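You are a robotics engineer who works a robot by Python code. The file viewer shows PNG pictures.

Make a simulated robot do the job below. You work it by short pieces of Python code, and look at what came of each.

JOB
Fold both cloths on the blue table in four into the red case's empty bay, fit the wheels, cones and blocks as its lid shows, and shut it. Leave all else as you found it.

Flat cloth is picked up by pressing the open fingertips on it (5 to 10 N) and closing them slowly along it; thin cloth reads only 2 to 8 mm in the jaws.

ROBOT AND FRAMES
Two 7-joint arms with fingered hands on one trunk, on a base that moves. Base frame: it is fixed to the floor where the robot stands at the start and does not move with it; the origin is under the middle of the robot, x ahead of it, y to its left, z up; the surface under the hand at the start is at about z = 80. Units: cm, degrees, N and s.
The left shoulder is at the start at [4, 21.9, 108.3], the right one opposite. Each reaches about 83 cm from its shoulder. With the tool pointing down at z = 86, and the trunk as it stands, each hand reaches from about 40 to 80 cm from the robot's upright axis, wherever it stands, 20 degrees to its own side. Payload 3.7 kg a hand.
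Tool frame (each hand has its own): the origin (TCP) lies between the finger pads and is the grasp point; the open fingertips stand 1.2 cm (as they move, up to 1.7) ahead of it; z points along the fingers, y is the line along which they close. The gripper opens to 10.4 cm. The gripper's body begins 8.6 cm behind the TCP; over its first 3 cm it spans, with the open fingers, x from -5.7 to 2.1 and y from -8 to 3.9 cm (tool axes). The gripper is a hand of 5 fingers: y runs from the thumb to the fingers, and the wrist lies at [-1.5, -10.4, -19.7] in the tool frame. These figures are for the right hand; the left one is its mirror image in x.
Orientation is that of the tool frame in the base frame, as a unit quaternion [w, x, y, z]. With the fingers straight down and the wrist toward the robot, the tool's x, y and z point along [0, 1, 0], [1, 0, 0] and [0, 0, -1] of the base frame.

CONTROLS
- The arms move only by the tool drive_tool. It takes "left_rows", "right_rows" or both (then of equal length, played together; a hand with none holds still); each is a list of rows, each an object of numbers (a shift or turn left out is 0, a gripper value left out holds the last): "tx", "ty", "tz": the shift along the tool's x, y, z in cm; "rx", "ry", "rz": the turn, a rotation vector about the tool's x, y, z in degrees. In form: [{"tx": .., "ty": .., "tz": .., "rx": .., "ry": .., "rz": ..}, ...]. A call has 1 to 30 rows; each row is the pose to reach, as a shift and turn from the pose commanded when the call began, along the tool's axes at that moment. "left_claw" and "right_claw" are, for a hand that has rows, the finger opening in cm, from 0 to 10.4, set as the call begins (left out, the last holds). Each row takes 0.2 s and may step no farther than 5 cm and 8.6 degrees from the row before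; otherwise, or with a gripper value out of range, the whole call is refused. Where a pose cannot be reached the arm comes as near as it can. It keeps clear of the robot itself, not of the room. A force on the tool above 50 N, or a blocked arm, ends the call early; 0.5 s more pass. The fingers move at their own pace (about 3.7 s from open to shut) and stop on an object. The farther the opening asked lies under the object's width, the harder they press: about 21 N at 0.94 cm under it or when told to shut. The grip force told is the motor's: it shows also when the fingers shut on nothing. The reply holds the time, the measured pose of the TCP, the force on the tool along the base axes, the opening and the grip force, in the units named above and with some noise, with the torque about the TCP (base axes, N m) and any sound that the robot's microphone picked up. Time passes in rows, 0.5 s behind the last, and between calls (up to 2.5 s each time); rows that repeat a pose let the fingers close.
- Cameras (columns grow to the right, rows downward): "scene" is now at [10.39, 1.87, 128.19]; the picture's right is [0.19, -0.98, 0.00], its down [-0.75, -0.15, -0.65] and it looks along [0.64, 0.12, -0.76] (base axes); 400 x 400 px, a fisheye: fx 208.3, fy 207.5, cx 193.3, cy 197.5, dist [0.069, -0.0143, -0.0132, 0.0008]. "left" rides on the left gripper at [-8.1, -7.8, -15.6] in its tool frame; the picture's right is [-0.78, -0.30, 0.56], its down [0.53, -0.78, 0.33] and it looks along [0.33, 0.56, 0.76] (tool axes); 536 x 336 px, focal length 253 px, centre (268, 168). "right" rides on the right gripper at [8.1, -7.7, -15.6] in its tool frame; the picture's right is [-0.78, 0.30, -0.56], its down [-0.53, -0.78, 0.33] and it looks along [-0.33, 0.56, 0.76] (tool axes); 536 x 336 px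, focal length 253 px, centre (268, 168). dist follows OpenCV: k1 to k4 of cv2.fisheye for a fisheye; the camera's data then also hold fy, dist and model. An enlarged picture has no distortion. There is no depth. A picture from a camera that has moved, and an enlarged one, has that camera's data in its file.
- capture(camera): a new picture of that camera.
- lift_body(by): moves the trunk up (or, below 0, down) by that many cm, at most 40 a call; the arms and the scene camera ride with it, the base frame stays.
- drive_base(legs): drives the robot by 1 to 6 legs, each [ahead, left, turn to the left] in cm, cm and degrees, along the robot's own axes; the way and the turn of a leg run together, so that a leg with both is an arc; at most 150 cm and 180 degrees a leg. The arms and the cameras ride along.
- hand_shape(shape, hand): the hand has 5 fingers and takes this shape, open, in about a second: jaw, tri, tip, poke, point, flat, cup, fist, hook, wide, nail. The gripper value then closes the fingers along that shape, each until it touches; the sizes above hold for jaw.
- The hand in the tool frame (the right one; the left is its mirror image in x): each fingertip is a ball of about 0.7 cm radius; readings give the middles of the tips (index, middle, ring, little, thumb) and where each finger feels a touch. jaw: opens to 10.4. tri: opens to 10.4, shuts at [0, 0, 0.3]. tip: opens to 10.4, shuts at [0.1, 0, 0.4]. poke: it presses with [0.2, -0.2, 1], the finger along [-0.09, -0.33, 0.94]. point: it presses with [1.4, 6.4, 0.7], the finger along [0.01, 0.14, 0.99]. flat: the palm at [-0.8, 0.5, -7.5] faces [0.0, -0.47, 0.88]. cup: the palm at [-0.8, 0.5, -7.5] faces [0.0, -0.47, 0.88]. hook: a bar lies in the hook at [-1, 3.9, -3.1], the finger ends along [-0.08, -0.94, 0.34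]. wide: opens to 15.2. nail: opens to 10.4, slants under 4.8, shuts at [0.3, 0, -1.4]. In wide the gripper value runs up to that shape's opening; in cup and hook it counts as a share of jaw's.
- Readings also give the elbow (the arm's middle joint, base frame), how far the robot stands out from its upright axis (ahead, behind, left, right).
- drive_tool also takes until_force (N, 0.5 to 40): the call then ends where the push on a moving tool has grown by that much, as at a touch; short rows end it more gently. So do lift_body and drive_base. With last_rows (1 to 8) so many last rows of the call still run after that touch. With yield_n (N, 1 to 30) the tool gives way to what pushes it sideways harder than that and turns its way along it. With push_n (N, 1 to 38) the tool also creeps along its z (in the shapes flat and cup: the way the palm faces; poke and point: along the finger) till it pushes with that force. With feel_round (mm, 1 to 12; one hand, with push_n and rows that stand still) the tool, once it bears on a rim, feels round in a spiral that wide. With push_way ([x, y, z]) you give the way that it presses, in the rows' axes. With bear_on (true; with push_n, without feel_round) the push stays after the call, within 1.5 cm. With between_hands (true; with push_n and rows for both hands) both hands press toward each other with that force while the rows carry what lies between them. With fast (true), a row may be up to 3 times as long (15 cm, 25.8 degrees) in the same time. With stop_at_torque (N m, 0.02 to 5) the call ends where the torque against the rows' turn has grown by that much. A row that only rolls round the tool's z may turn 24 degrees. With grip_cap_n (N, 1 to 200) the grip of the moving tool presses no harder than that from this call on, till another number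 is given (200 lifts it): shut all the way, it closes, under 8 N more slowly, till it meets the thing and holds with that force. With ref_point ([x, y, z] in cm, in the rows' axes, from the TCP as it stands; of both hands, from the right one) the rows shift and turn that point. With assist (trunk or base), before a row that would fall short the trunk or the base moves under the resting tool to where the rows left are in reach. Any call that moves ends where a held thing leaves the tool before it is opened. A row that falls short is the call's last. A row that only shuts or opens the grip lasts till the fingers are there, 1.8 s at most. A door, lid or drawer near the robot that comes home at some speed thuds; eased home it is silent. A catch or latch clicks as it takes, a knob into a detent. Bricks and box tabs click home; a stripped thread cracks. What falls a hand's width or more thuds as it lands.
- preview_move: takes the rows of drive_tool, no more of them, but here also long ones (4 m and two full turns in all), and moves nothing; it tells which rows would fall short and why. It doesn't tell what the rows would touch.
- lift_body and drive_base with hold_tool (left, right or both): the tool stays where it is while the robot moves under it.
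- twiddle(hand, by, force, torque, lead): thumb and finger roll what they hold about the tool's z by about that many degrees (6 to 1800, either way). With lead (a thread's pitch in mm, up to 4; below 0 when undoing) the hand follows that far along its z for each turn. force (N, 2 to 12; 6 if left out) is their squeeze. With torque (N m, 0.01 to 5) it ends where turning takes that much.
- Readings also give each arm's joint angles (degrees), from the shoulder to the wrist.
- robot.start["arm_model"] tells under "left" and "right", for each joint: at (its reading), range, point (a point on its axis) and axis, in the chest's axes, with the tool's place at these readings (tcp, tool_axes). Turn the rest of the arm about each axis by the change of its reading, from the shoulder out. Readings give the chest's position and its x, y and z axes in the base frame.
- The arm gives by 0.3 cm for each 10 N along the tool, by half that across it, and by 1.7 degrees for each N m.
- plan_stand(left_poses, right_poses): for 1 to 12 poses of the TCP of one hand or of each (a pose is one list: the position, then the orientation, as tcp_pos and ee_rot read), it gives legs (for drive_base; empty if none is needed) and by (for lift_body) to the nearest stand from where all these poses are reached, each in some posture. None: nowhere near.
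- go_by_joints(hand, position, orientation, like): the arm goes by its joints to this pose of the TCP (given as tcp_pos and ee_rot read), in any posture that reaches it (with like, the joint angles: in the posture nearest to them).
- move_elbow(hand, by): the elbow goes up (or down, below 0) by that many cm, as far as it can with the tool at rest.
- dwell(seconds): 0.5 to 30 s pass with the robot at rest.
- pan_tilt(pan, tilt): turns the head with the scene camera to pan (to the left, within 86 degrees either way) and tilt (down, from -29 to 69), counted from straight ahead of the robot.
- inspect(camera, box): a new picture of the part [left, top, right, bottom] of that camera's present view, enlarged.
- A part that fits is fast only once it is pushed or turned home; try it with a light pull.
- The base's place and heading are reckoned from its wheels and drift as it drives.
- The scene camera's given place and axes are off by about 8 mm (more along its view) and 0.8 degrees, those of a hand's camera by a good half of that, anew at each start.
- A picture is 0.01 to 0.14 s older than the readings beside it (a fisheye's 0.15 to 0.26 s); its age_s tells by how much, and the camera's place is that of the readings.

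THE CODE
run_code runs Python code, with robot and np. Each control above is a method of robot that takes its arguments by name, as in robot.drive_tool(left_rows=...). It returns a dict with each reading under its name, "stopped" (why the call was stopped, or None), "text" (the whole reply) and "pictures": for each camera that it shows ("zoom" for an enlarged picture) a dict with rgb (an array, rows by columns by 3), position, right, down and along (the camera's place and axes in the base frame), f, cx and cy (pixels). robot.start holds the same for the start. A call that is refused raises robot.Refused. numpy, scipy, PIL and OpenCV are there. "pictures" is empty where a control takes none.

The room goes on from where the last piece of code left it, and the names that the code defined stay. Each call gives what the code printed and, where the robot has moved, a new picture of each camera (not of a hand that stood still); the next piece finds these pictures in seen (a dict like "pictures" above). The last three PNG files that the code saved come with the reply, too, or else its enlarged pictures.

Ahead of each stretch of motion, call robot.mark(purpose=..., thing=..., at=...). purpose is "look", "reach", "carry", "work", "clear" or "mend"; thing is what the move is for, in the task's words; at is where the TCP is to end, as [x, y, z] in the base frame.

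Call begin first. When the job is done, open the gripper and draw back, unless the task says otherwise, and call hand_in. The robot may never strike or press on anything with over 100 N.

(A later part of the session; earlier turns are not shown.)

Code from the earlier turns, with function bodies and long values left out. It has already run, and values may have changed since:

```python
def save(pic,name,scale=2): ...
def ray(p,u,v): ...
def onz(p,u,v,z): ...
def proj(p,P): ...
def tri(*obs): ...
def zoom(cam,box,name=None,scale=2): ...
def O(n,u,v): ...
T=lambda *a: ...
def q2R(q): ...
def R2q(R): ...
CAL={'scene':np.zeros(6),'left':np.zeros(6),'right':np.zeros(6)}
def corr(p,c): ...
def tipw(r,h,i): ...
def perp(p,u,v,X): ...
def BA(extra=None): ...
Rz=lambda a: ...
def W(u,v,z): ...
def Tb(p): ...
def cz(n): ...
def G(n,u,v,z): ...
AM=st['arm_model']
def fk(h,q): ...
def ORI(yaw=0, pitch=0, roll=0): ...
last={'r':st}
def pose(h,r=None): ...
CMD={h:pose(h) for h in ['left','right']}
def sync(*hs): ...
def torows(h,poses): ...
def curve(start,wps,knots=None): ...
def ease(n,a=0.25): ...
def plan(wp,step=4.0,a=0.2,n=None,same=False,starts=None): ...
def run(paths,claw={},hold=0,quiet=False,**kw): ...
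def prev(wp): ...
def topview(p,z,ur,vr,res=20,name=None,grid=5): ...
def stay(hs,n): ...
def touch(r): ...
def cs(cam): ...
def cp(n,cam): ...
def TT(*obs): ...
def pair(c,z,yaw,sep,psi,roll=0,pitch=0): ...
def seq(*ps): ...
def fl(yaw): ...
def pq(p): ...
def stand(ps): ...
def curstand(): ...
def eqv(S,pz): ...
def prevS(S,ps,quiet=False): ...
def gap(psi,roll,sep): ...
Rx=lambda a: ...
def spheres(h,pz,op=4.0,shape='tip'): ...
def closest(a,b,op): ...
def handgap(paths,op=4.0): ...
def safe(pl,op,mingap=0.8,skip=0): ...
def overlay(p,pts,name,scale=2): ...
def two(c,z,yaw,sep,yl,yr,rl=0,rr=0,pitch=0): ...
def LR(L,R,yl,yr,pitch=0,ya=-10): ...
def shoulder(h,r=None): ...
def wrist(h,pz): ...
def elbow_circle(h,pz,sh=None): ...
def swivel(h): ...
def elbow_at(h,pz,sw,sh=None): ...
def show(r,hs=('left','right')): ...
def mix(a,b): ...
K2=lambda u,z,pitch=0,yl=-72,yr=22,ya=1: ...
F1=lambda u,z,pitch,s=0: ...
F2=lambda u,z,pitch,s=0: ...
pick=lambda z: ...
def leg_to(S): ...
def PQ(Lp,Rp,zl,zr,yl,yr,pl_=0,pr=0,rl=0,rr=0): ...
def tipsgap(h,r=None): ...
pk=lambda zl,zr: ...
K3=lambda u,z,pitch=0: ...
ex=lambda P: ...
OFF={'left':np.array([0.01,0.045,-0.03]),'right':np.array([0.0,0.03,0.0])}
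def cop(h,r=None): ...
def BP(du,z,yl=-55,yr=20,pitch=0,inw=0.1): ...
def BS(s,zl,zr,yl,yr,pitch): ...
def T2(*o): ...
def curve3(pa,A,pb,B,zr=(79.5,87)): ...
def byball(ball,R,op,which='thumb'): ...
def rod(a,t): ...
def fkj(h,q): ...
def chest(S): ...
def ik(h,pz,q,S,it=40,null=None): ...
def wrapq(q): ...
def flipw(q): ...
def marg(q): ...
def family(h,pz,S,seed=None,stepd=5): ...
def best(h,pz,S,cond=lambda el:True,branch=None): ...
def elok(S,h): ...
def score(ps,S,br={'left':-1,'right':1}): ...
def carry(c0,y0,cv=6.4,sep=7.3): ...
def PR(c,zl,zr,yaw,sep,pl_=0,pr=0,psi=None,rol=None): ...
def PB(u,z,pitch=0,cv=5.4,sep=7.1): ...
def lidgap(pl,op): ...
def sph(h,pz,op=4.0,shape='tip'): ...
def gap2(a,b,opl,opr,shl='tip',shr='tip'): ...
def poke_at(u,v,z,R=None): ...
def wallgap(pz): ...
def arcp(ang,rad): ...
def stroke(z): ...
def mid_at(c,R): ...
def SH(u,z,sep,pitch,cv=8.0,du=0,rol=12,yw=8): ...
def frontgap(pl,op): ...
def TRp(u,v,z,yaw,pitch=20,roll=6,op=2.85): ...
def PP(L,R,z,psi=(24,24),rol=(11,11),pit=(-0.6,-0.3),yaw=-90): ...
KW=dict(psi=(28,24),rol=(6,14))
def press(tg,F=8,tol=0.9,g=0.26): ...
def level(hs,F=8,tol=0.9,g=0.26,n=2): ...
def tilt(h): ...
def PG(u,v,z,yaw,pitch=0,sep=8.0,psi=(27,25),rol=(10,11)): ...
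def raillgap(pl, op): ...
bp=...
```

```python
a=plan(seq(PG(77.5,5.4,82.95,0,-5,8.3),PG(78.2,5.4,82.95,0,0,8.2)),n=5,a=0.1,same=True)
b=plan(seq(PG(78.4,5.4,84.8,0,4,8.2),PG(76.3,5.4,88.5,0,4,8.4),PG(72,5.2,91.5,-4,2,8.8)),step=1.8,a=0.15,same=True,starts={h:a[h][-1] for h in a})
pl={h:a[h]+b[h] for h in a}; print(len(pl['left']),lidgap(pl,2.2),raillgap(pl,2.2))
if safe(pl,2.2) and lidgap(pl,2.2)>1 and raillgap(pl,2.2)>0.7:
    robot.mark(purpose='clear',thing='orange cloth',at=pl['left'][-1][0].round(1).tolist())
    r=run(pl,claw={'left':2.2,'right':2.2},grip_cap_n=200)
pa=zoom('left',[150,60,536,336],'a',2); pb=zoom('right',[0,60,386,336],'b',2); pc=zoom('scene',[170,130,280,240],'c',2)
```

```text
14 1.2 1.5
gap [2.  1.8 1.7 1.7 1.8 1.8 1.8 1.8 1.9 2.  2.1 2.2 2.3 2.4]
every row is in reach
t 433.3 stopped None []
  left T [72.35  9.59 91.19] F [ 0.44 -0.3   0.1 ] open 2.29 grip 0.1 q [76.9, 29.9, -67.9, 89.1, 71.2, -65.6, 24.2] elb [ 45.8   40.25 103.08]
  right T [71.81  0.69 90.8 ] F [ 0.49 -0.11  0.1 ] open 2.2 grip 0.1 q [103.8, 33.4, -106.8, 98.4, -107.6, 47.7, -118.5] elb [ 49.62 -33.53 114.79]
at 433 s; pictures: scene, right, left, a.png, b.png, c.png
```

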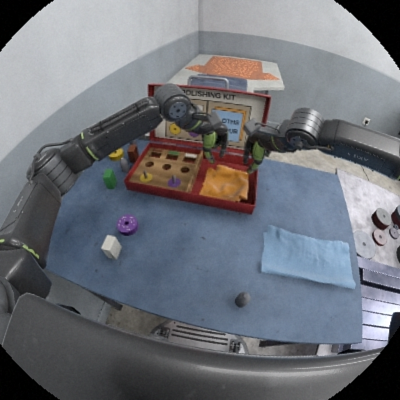

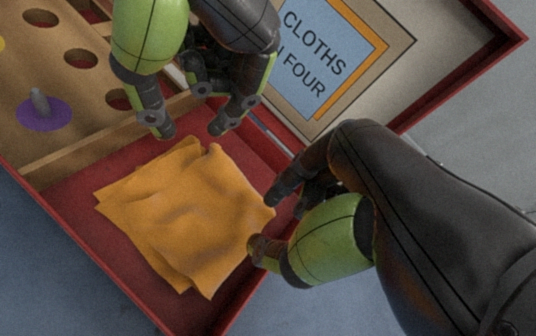

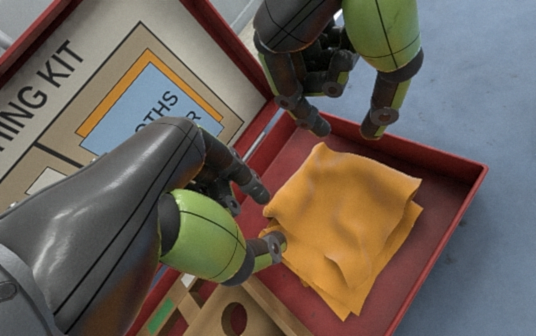

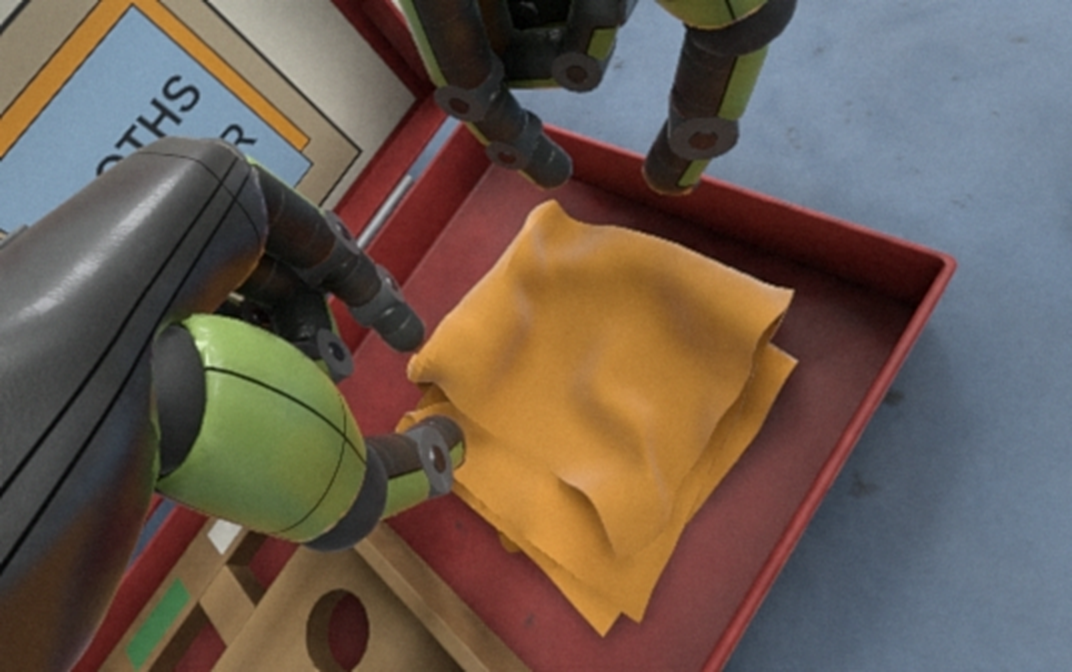

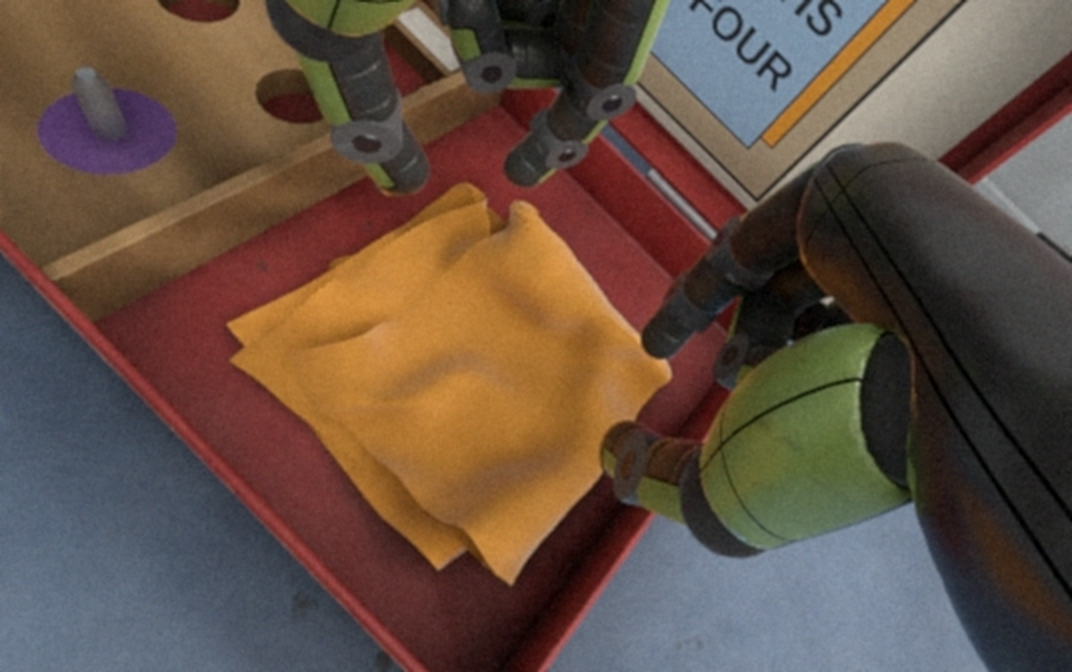

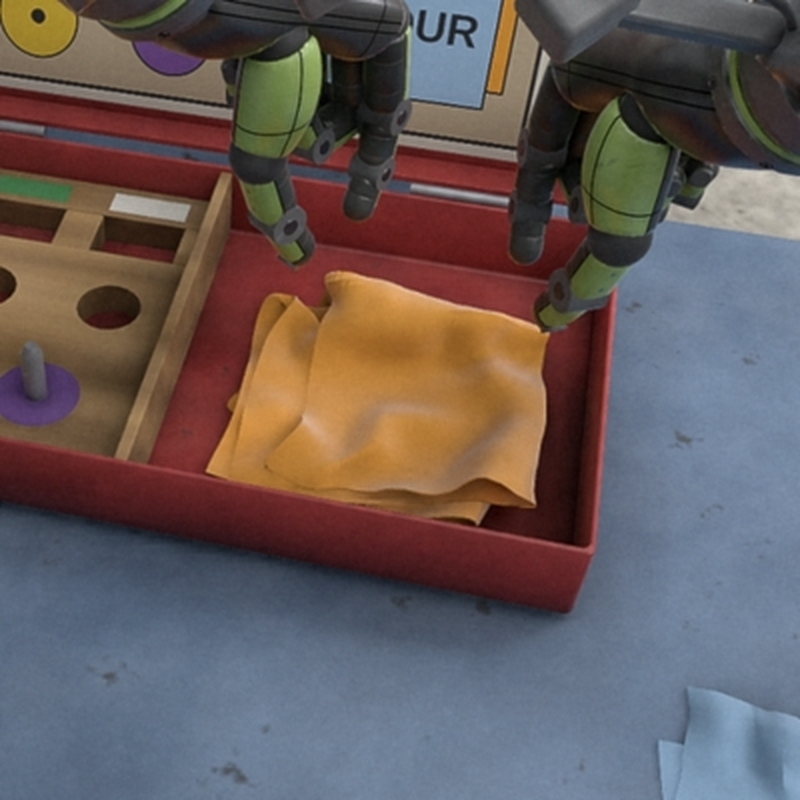

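```python
print(T2(('a',794,289),('b',513,583),('c',534,507)),T2(('a',553,200),('b',668,375),('c',546,334)),T2(('a',412,368),('b',520,203),('c',330,273)))
pc=zoom('scene',[255,215,365,300],'c',2)
C=topview(cz('c'),80.4,(42,64),(-38,-2),res=28,name='tc',grid=2)
```

```text
(array([66.94, -1.17, 82.12]), [0.18, 0.17, 0.15]) (array([77.66, -0.68, 82.13]), [0.14, 0.17, 0.1]) (array([77.74,  9.69, 83.51]), [0.16, 0.14, 0.12])
at 433 s; pictures: c.png, tc.png
```

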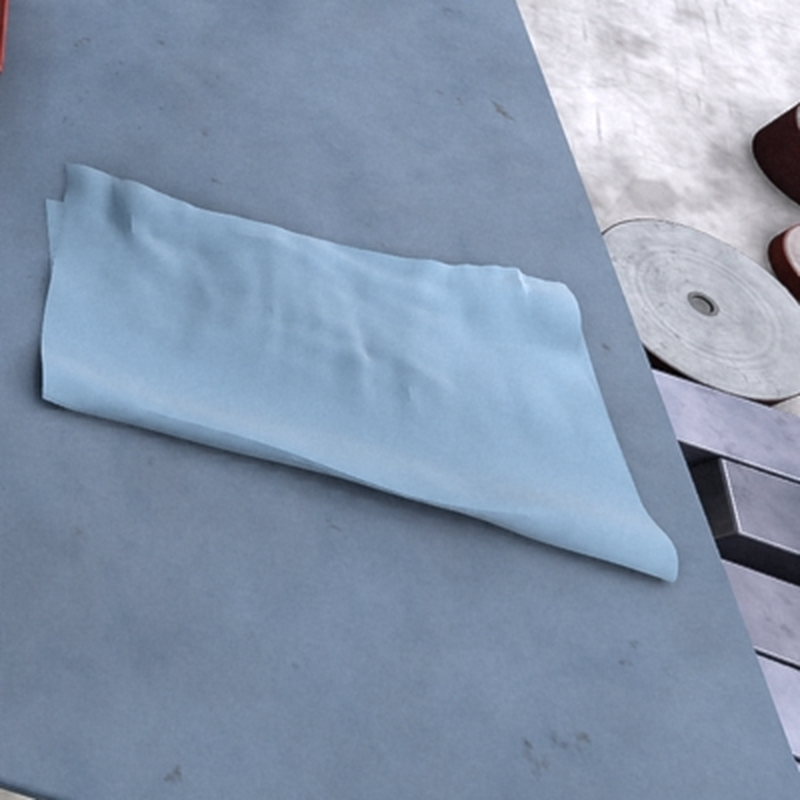

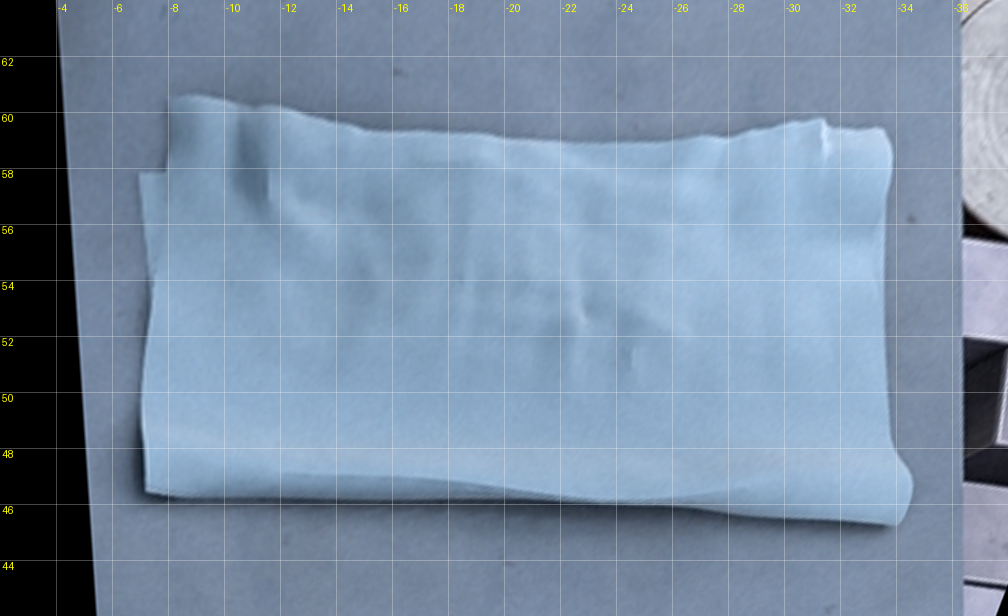

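```python
S2=np.array([16.4,2.2,-30,curstand()[3]])
VB=-20.5
KB=dict(psi=(28,24),rol=(6,14),pit=(0.4,-0.2))
pre=PP((58.6,VB),(49.7,VB),89.0,**KB)
tg={h:eqv(S2,pre[h]) for h in pre}; print({h:Tb(tg[h][0]).round(1) for h in tg})
pl=plan(seq(PG(66,4.8,91.3,-28,1,9.2,(27.5,24.5),(8,12.5)),tg),step=2.4,same=True); print(len(pl['left']),lidgap(pl,4.2),raillgap(pl,4.2))
if safe(pl,4.2):
    robot.mark(purpose='reach',thing='blue cloth',at=W(49.7,VB,81.3).round(1).tolist())
    r=run(pl,claw={'left':4.2,'right':4.2})
    print(leg_to(S2))
    if not r['stopped']:
        r=robot.drive_base(legs=[[0,0,leg_to(S2)[2]]]); last['r']=r; show(r); print(curstand()); sync()
pa=zoom('left',[150,20,536,336],'a',2); pb=zoom('right',[0,20,386,336],'b',2)
A=topview(cz('a'),80.4,(42,64),(-38,-2),res=28,name='ta',grid=2)
```

```text
{'left': array([64.1,  6.8, 89. ]), 'right': array([56.7,  1.8, 89. ])}
9 9.3 3.5
gap [2.4 2.6 2.7 2.7 2.6 2.6 2.5 2.5 2.5]
every row is in reach
t 435.9 stopped None []
  left T [64.13  6.78 88.69] F [ 0.66 -0.25  0.1 ] open 4.12 grip 0.0 q [73.6, 25.5, -65.7, 84.1, 98.3, -76.4, -32.4] elb [ 46.45  38.06 101.32]
  right T [56.8   1.72 88.72] F [ 0.23 -0.36  0.8 ] open 4.15 grip 0.1 q [103.6, 17.7, -104.6, 126.2, -117.2, 97.2, -30.7] elb [ 52.25 -25.31 115.51]
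[0.0, 0.0, -33.8]
t 438.2 stopped None []
  left T [ 58.66 -20.6   88.67] F [ 0.18 -0.55  0.1 ] open 4.12 grip 0.1 q [73.6, 25.5, -65.7, 84.1, 98.3, -76.4, -32.4] elb [ 61.34  15.18 101.29]
  right T [ 49.76 -20.69  88.72] F [-0.25 -0.66  0.8 ] open 4.15 grip 0.0 q [103.6, 17.6, -104.5, 126.1, -117.1, 97.2, -30.7] elb [ 30.94 -40.67 115.52]
[ 16.1    2.09 -29.9  108.73]
at 438 s; pictures: scene, right, left, a.png, b.png, ta.png
```

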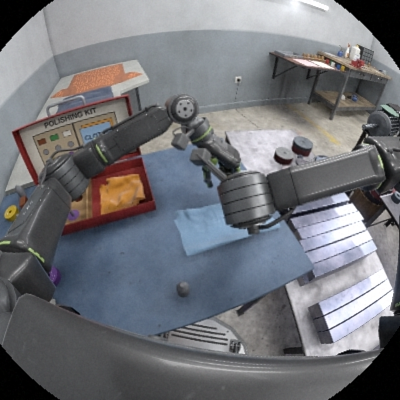

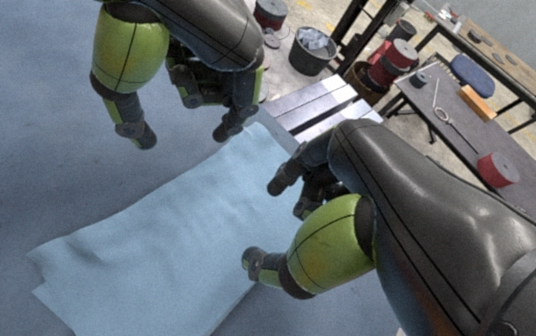

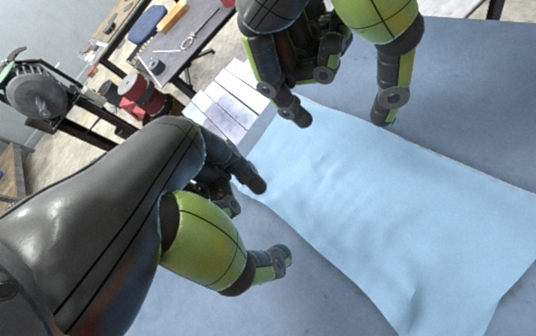

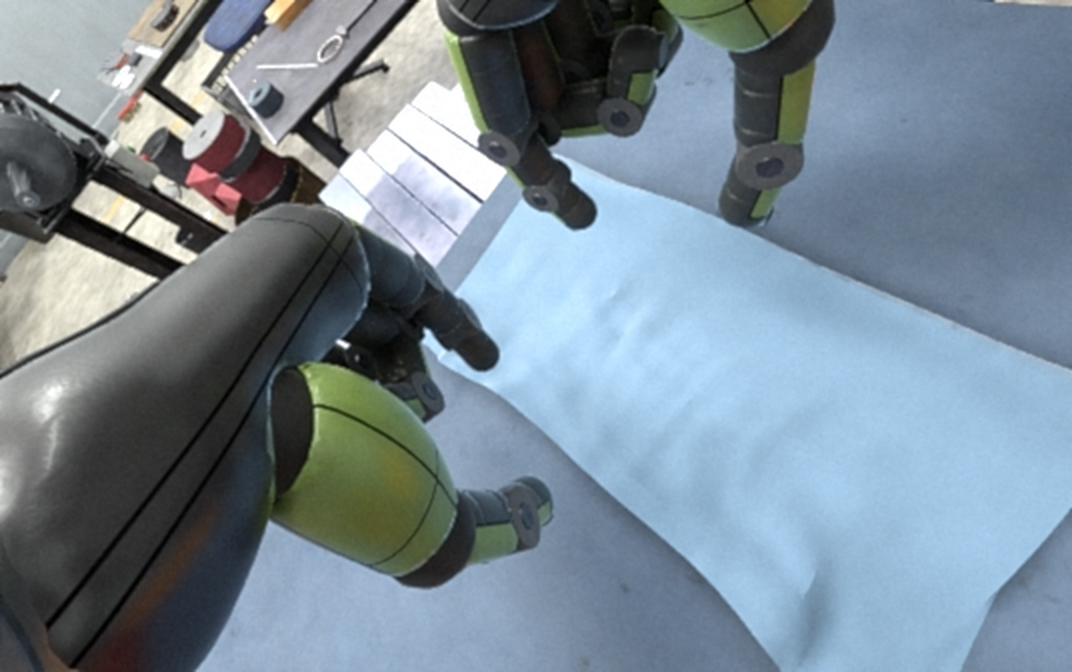

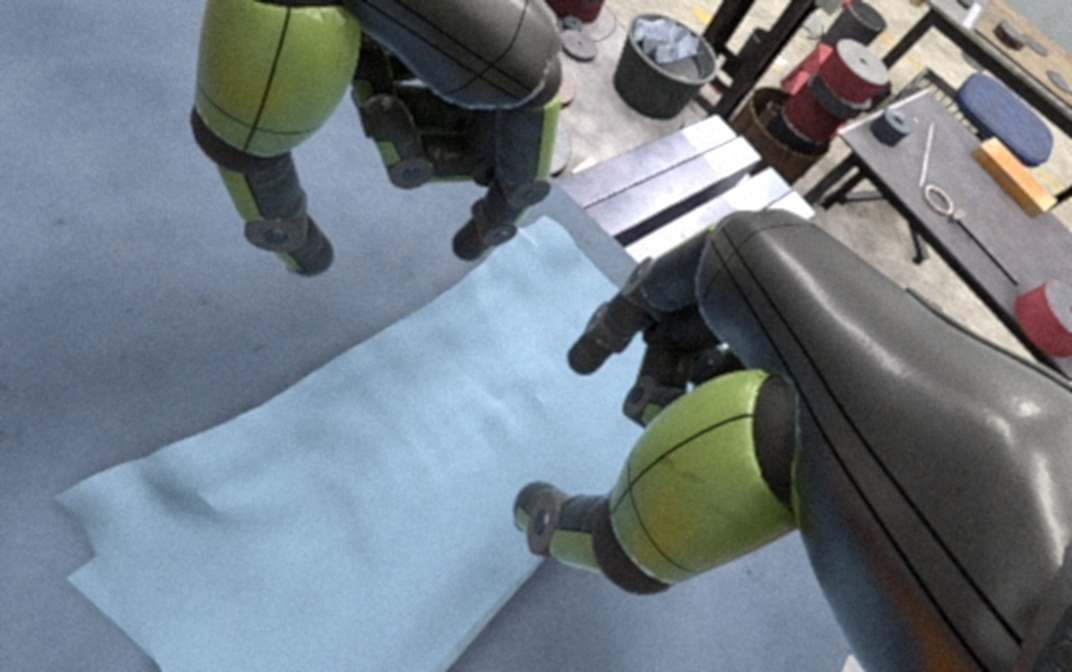

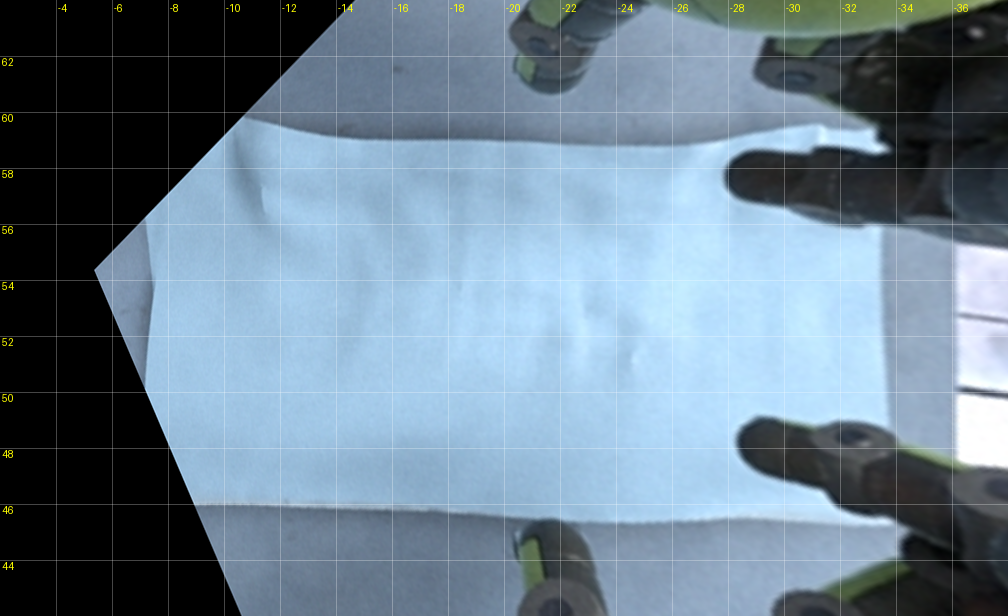

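```python
VB=-20.45
lo=PP((58.2,VB),(49.6,VB),82.0,**KB); lo['left']=(lo['left'][0]+[0,0,1.3],lo['left'][1])
pl=plan(seq(lo),step=1.7,same=True)
if safe(pl,4.2):
    r=run(pl)
    for h in OFF: OFF[h]=np.array(r[h+'_moment'])
    print(OFF)
    robot.mark(purpose='work',thing='blue cloth',at=W(47,VB,81).round(1).tolist())
    print(press({'right':PP((58.2,VB),(49.6,VB),81.2,**KB)['right']},F=4,tol=1.6,g=0.3),tilt('right'))
pa=zoom('left',[150,60,536,336],'a',2); pb=zoom('right',[0,60,386,336],'b',2)
```

```text
gap [2.5 2.4 2.2 2.2 2.1]
every row is in reach
t 439.6 stopped None []
  left T [ 58.18 -20.4   83.32] F [ 0.18 -0.55  0.3 ] open 4.12 grip 0.0 q [67.9, 25.9, -67.2, 84.5, 94.9, -72.2, -35.1] elb [60.66 15.85 98.5 ]
  right T [ 49.62 -20.43  81.94] F [ 0.28 -0.57  0.8 ] open 4.15 grip 0.1 q [96.0, 15.0, -112.2, 124.2, -127.3, 95.0, -25.9] elb [ 32.42 -39.96 111.29]
{'left': array([ 0.07,  0.02, -0.05]), 'right': array([0.09, 0.11, 0.02])}
t 440.8 stopped None []
  right T [ 49.65 -20.43  80.97] F [ 0.3  -0.48  2.4 ] open 4.15 grip 0.1 q [94.9, 14.6, -113.3, 123.5, -128.7, 94.6, -25.4] elb [ 32.55 -39.79 110.69]
cop {'right': np.float64(1.4429906447379766)} {'right': 2.4}
True (-0.21, [80.59, 80.65])
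at 441 s; pictures: scene, right, left, a.png, b.png
```

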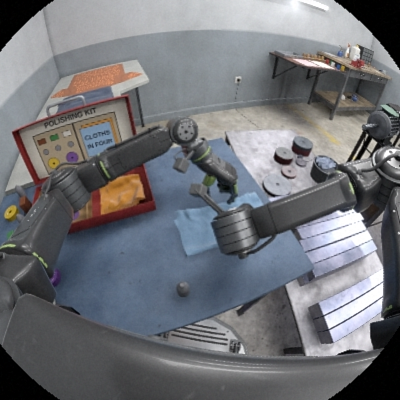

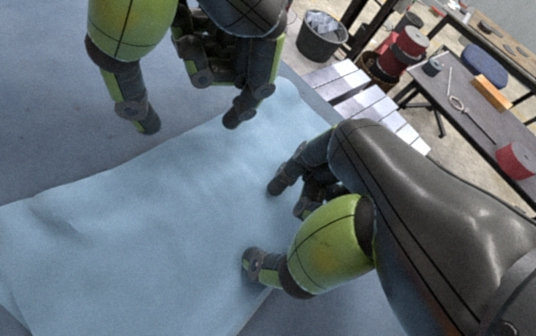

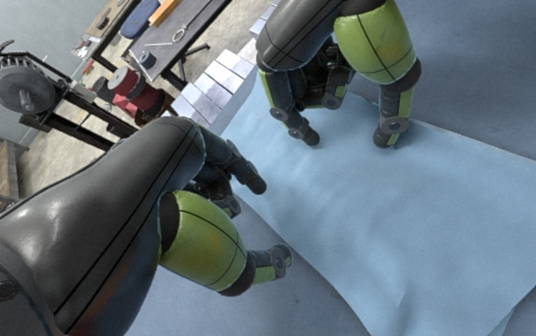

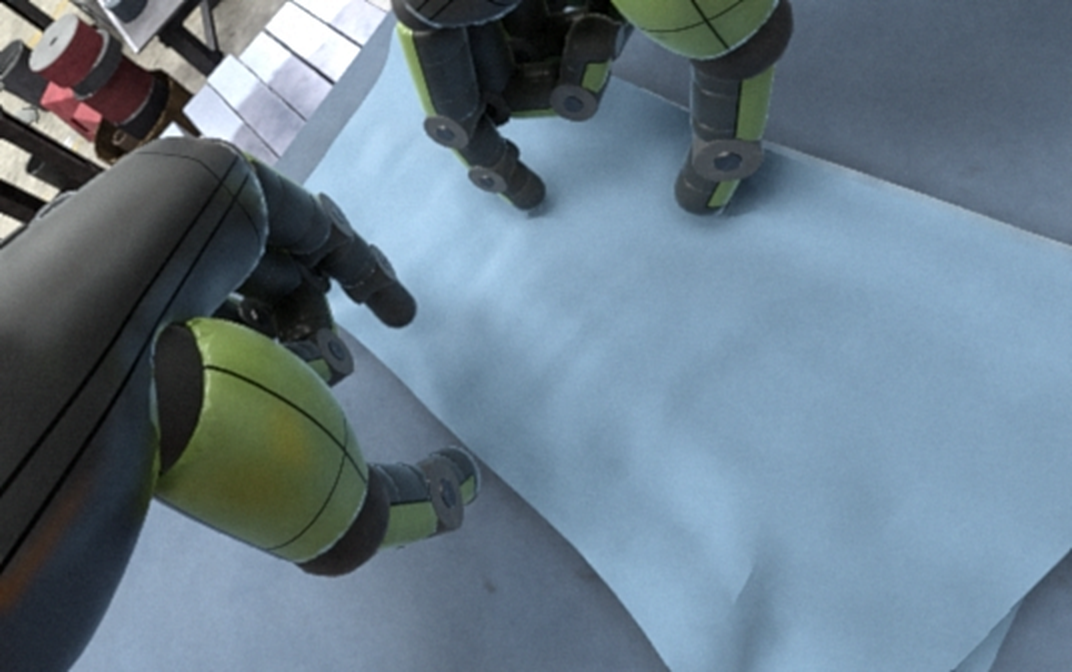

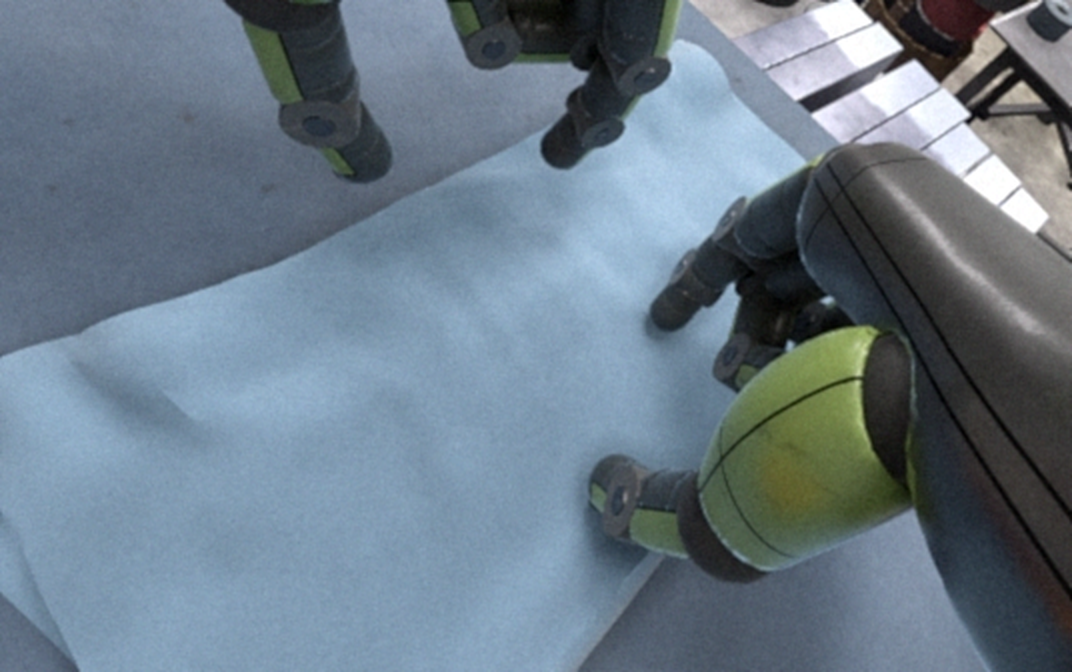

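```python
p,R=CMD['right']
pl=plan({'right':[(p+W(-1.5,0,0),R@Rx(-0.15))]},n=6,a=0.2)
r=run(pl,push_n=3.5); print(cop('right'))
pa=zoom('left',[200,80,500,336],'a',2); pb=zoom('right',[0,60,386,336],'b',2)
A=topview(cz('a'),80.4,(42,64),(-38,-2),res=28,name='ta',grid=2)
```

```text
t 442.5 stopped None []
  right T [ 48.26 -20.37  80.92] F [ 1.58 -0.25  4.4 ] open 4.38 grip 0.0 q [94.7, 15.3, -113.8, 126.4, -129.3, 95.9, -23.4] elb [ 32.26 -40.14 110.5 ]
[-0.04 -1.68]
at 443 s; pictures: scene, right, a.png, b.png, ta.png
```

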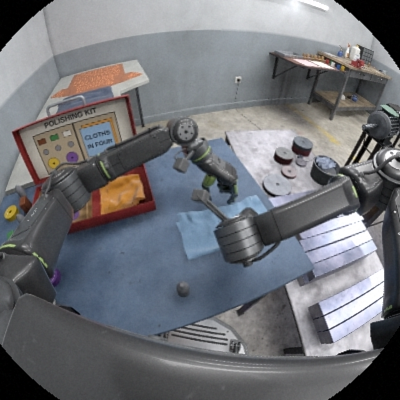

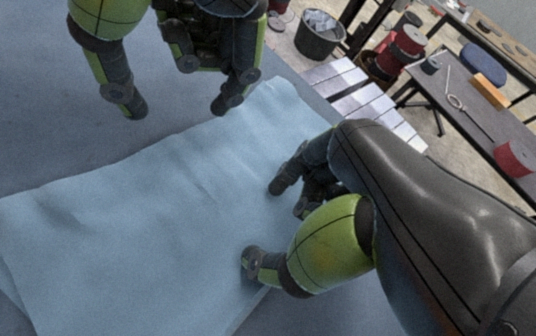

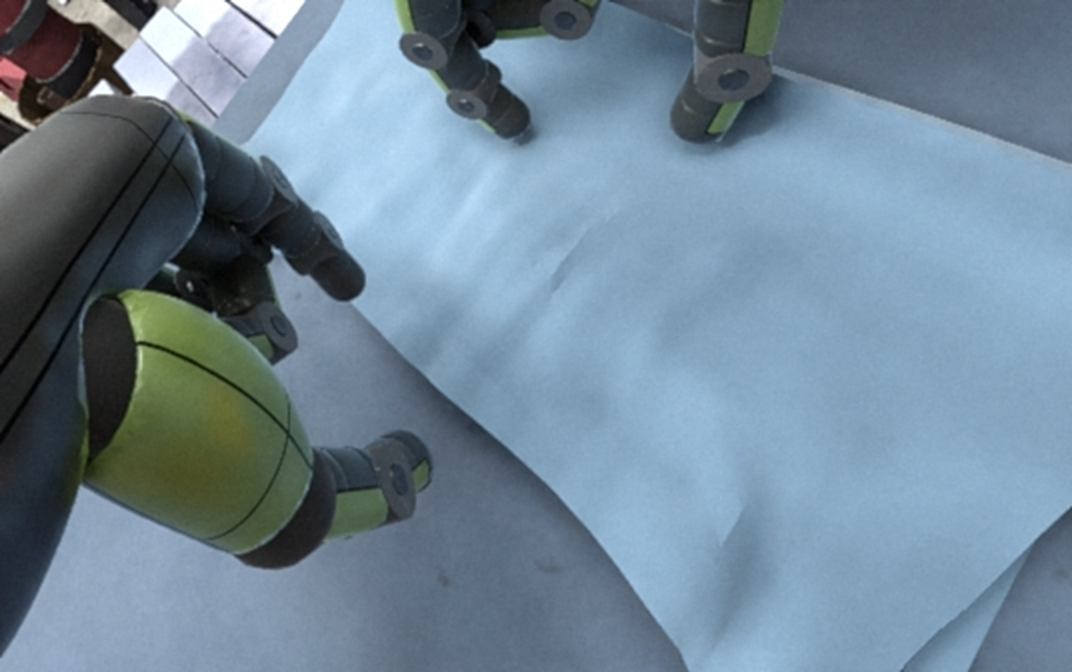

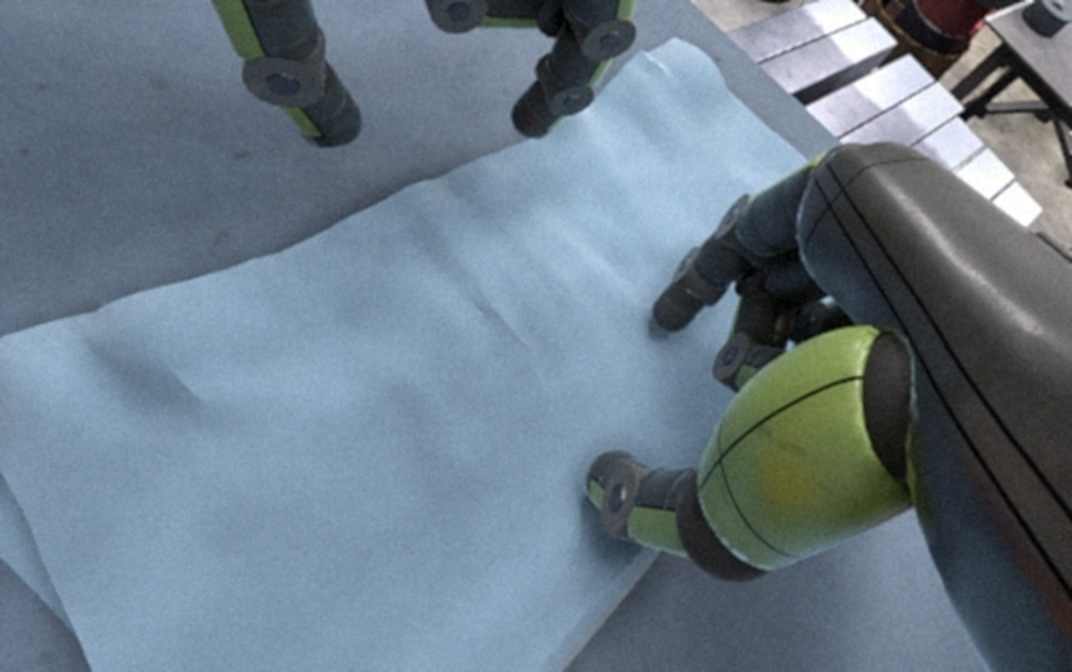

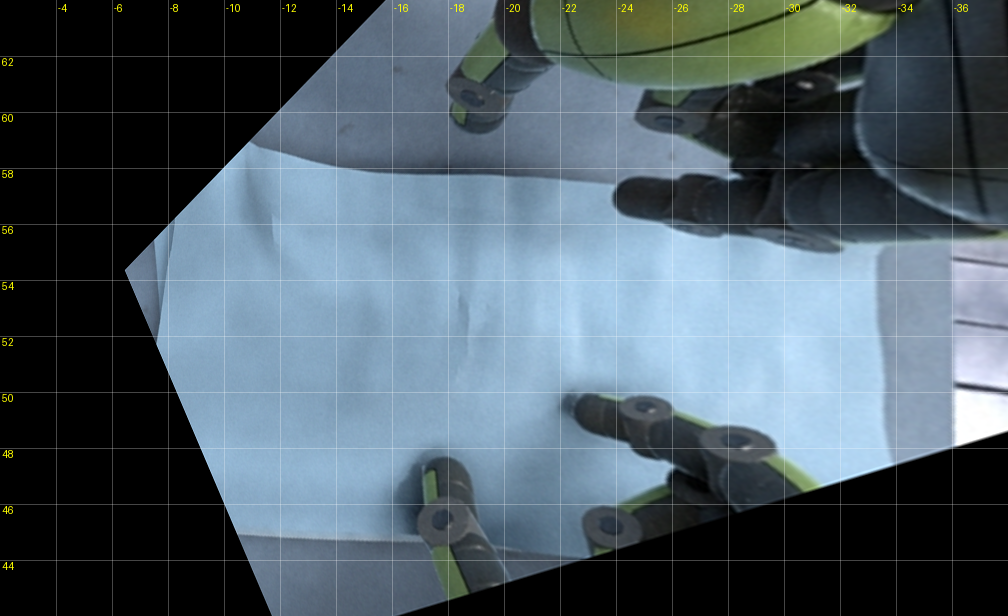

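```python
pc=zoom('scene',[160,190,260,270],'c',2)
C=topview(cz('c'),80.4,(42,64),(-38,-2),res=28,name='tc',grid=2)
pa=zoom('left',[280,215,380,300],'a',2)
pb=zoom('right',[90,100,230,190],'b',2)
```

```text
at 443 s; pictures: tc.png, a.png, b.png
```

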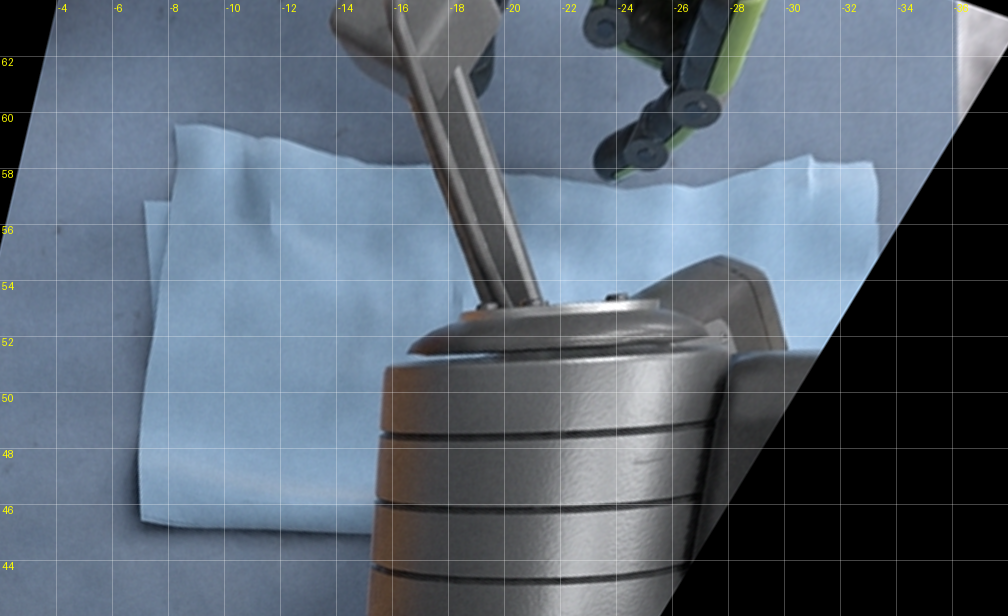

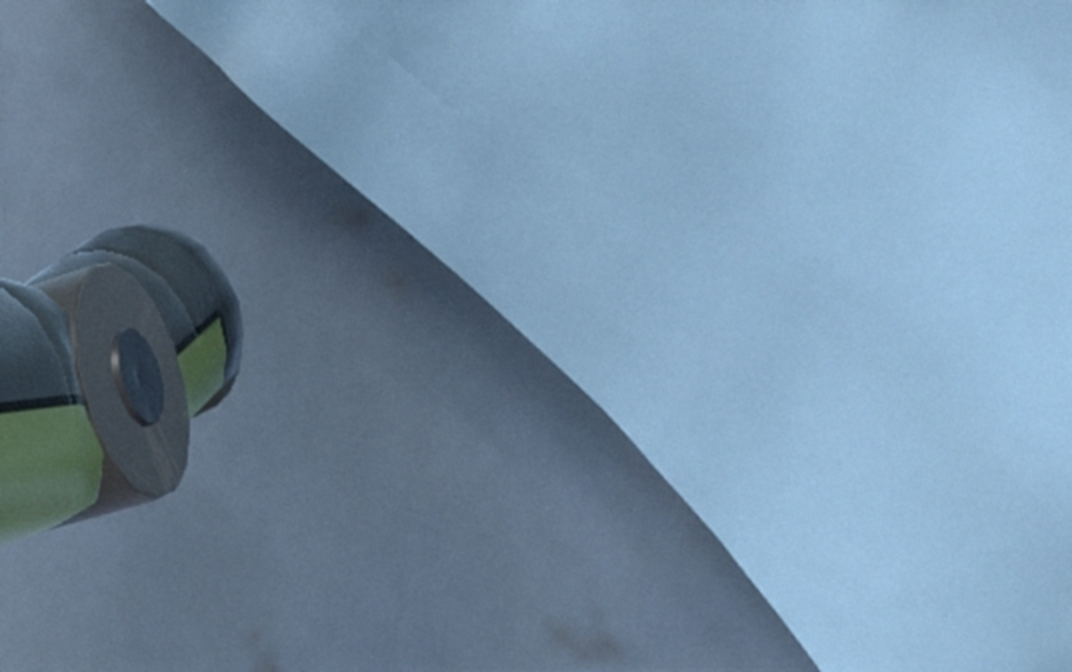

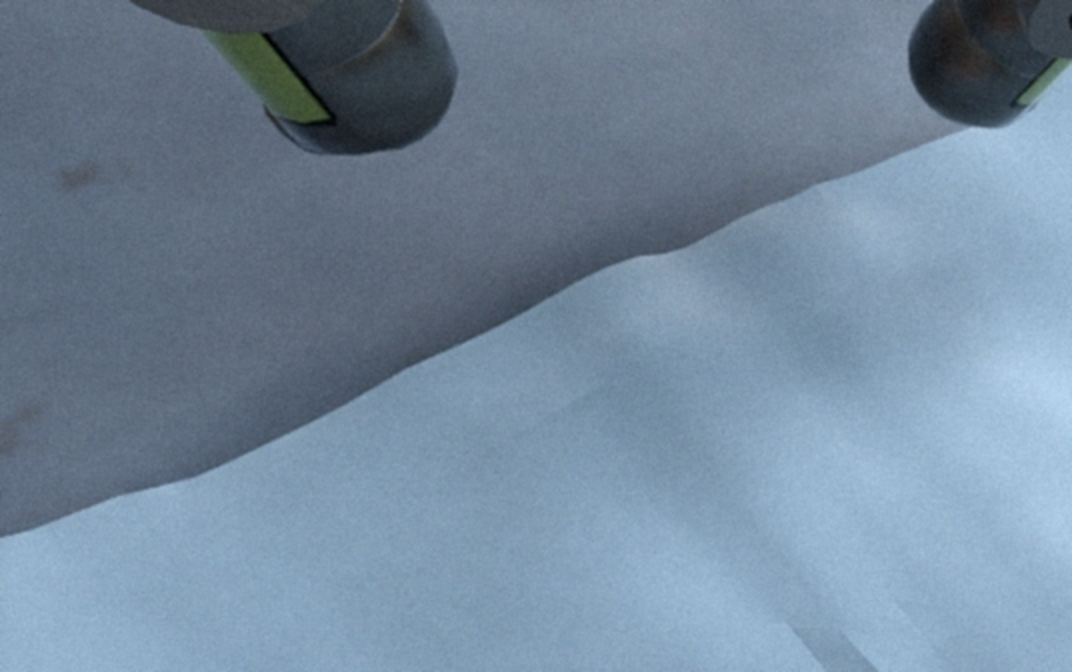

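```python
print(G('b',510,437,80.45),G('b',600,393,80.45),G('b',520,312,80.45),G('a',392,62,80.45),G('a',455,105,80.45))
B=topview(corr(zoom('right',[100,200,300,336]),CAL['right']),80.6,(41,52),(-24,-10),res=40,name='tb',grid=1)
for psi,rol in (((28,24),(6,14)),((26,26),(10,13)),((24,26),(13,13))):
    p=PP((54.3,VB),(46.5,VB),81.3,psi,rol); print(psi,rol,gap2(p['left'],p['right'],4.2,4.2),score(p,curstand()))
```

```text
[ 56.8  -17.65  80.45] [ 56.73 -18.59  80.45] [ 57.87 -18.55  80.45] [ 56.61 -18.62  80.45] [ 56.57 -17.87  80.45]
(28, 24) (6, 14) (1.2, (0, 0)) [51, 15]
(26, 26) (10, 13) (1.8, (0, 0)) [50, 15]
(24, 26) (13, 13) (2.3, (0, 0)) [50, 15]
at 443 s; pictures: tb.png
```

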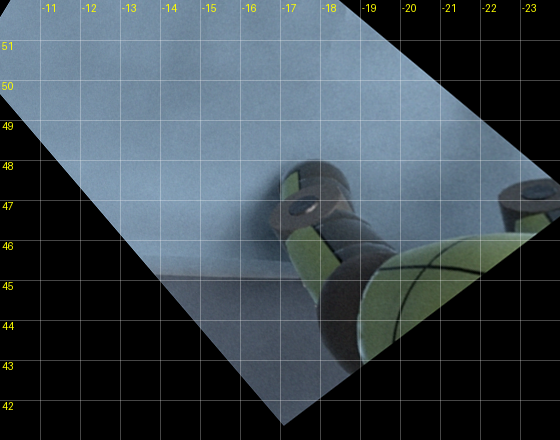

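```python
KB=dict(psi=(23,25),rol=(13,13),pit=(0.3,-0.3))
def PZ(L,R,zl,zr): 
    p=PP(L,R,zl,**KB); p['right']=(p['right'][0]+[0,0,zr-zl],p['right'][1]); return p
pl=plan(seq(PZ((57.0,VB),(48.0,VB),83.1,82.2),PZ((55.2,VB),(47.1,VB),82.7,82.3),PZ((54.6,VB),(46.9,VB),82.0,81.7)),step=1.1,same=True); print(len(pl['left']))
if safe(pl,4.2):
    robot.mark(purpose='reach',thing='blue cloth',at=W(54.6,VB,81.3).round(1).tolist())
    r=run(pl)
    for h in OFF: OFF[h]=np.array(r[h+'_moment'])
    print(OFF)
    print(press(PZ((54.6,VB),(46.9,VB),81.5,81.1),F=8,tol=1.0,g=0.3),tilt('left'),tilt('right'))
pa=zoom('left',[150,60,536,336],'a',2); pb=zoom('right',[0,60,386,336],'b',2)
```

```text
10
gap [3.6 3.6 3.6 3.6 3.5 3.3 2.9 2.4 2.1 2. ]
every row is in reach
t 445.0 stopped None []
  left T [ 54.62 -20.41  82.01] F [ 0.24 -0.77  0.1 ] open 4.12 grip 0.1 q [65.2, 25.5, -67.9, 87.5, 94.6, -70.7, -25.6] elb [60.16 15.87 97.12]
  right T [ 46.82 -20.45  81.56] F [ 0.28 -0.57  1.  ] open 4.23 grip 0.0 q [95.6, 16.2, -113.3, 129.4, -127.8, 97.2, -23.1] elb [ 31.99 -40.48 111.01]
{'left': array([ 0.09,  0.04, -0.08]), 'right': array([0.1 , 0.1 , 0.03])}
t 446.2 stopped None []
  left T [ 54.5  -20.49  81.49] F [ 1.69 -0.68  9.3 ] open 4.09 grip 0.0 q [64.7, 25.1, -68.1, 87.0, 94.0, -70.5, -25.9] elb [60.01 15.69 96.9 ]
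  right T [ 46.89 -20.41  80.93] F [-0.98 -1.63  8.2 ] open 4.29 grip 0.1 q [94.7, 15.8, -114.1, 128.6, -129.0, 97.0, -22.9] elb [ 32.14 -40.32 110.53]
cop {'left': np.float64(-3.423642189148496), 'right': np.float64(0.7680540214086883)} {'left': 9.3, 'right': 8.2}
t 447.1 stopped None []
  left T [ 54.52 -20.47  81.46] F [ 1.3 -0.6  6.8] open 4.06 grip 0.0 q [65.0, 24.9, -68.4, 86.9, 93.8, -70.9, -25.6] elb [60.09 15.55 97.02]
  right T [ 46.87 -20.37  80.98] F [-0.6 -1.3  8.7] open 4.12 grip 0.0 q [94.8, 15.7, -114.0, 128.6, -128.6, 96.9, -23.1] elb [ 32.15 -40.3  110.59]
cop {'left': np.float64(-2.961261892896162), 'right': np.float64(-3.0344723236912037)} {'left': 6.8, 'right': 8.7}
t 448.0 stopped None []
  left T [ 54.46 -20.51  81.44] F [ 0.41 -0.91  6.  ] open 4.23 grip 0.1 q [65.2, 24.6, -68.6, 86.9, 93.5, -71.0, -25.2] elb [60.05 15.37 96.99]
  right T [ 46.91 -20.39  80.93] F [-0.23 -0.56  7.3 ] open 4.26 grip 0.1 q [94.8, 16.1, -114.0, 128.6, -128.8, 96.5, -23.4] elb [ 31.99 -40.49 110.61]
cop {'left': np.float64(1.9463387407945743), 'right': np.float64(2.3546468500313344)} {'left': 6.0, 'right': 7.3}
False (-0.86, [80.98, 81.34]) (-0.52, [80.53, 80.81])
at 448 s; pictures: scene, right, left, a.png, b.png
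```

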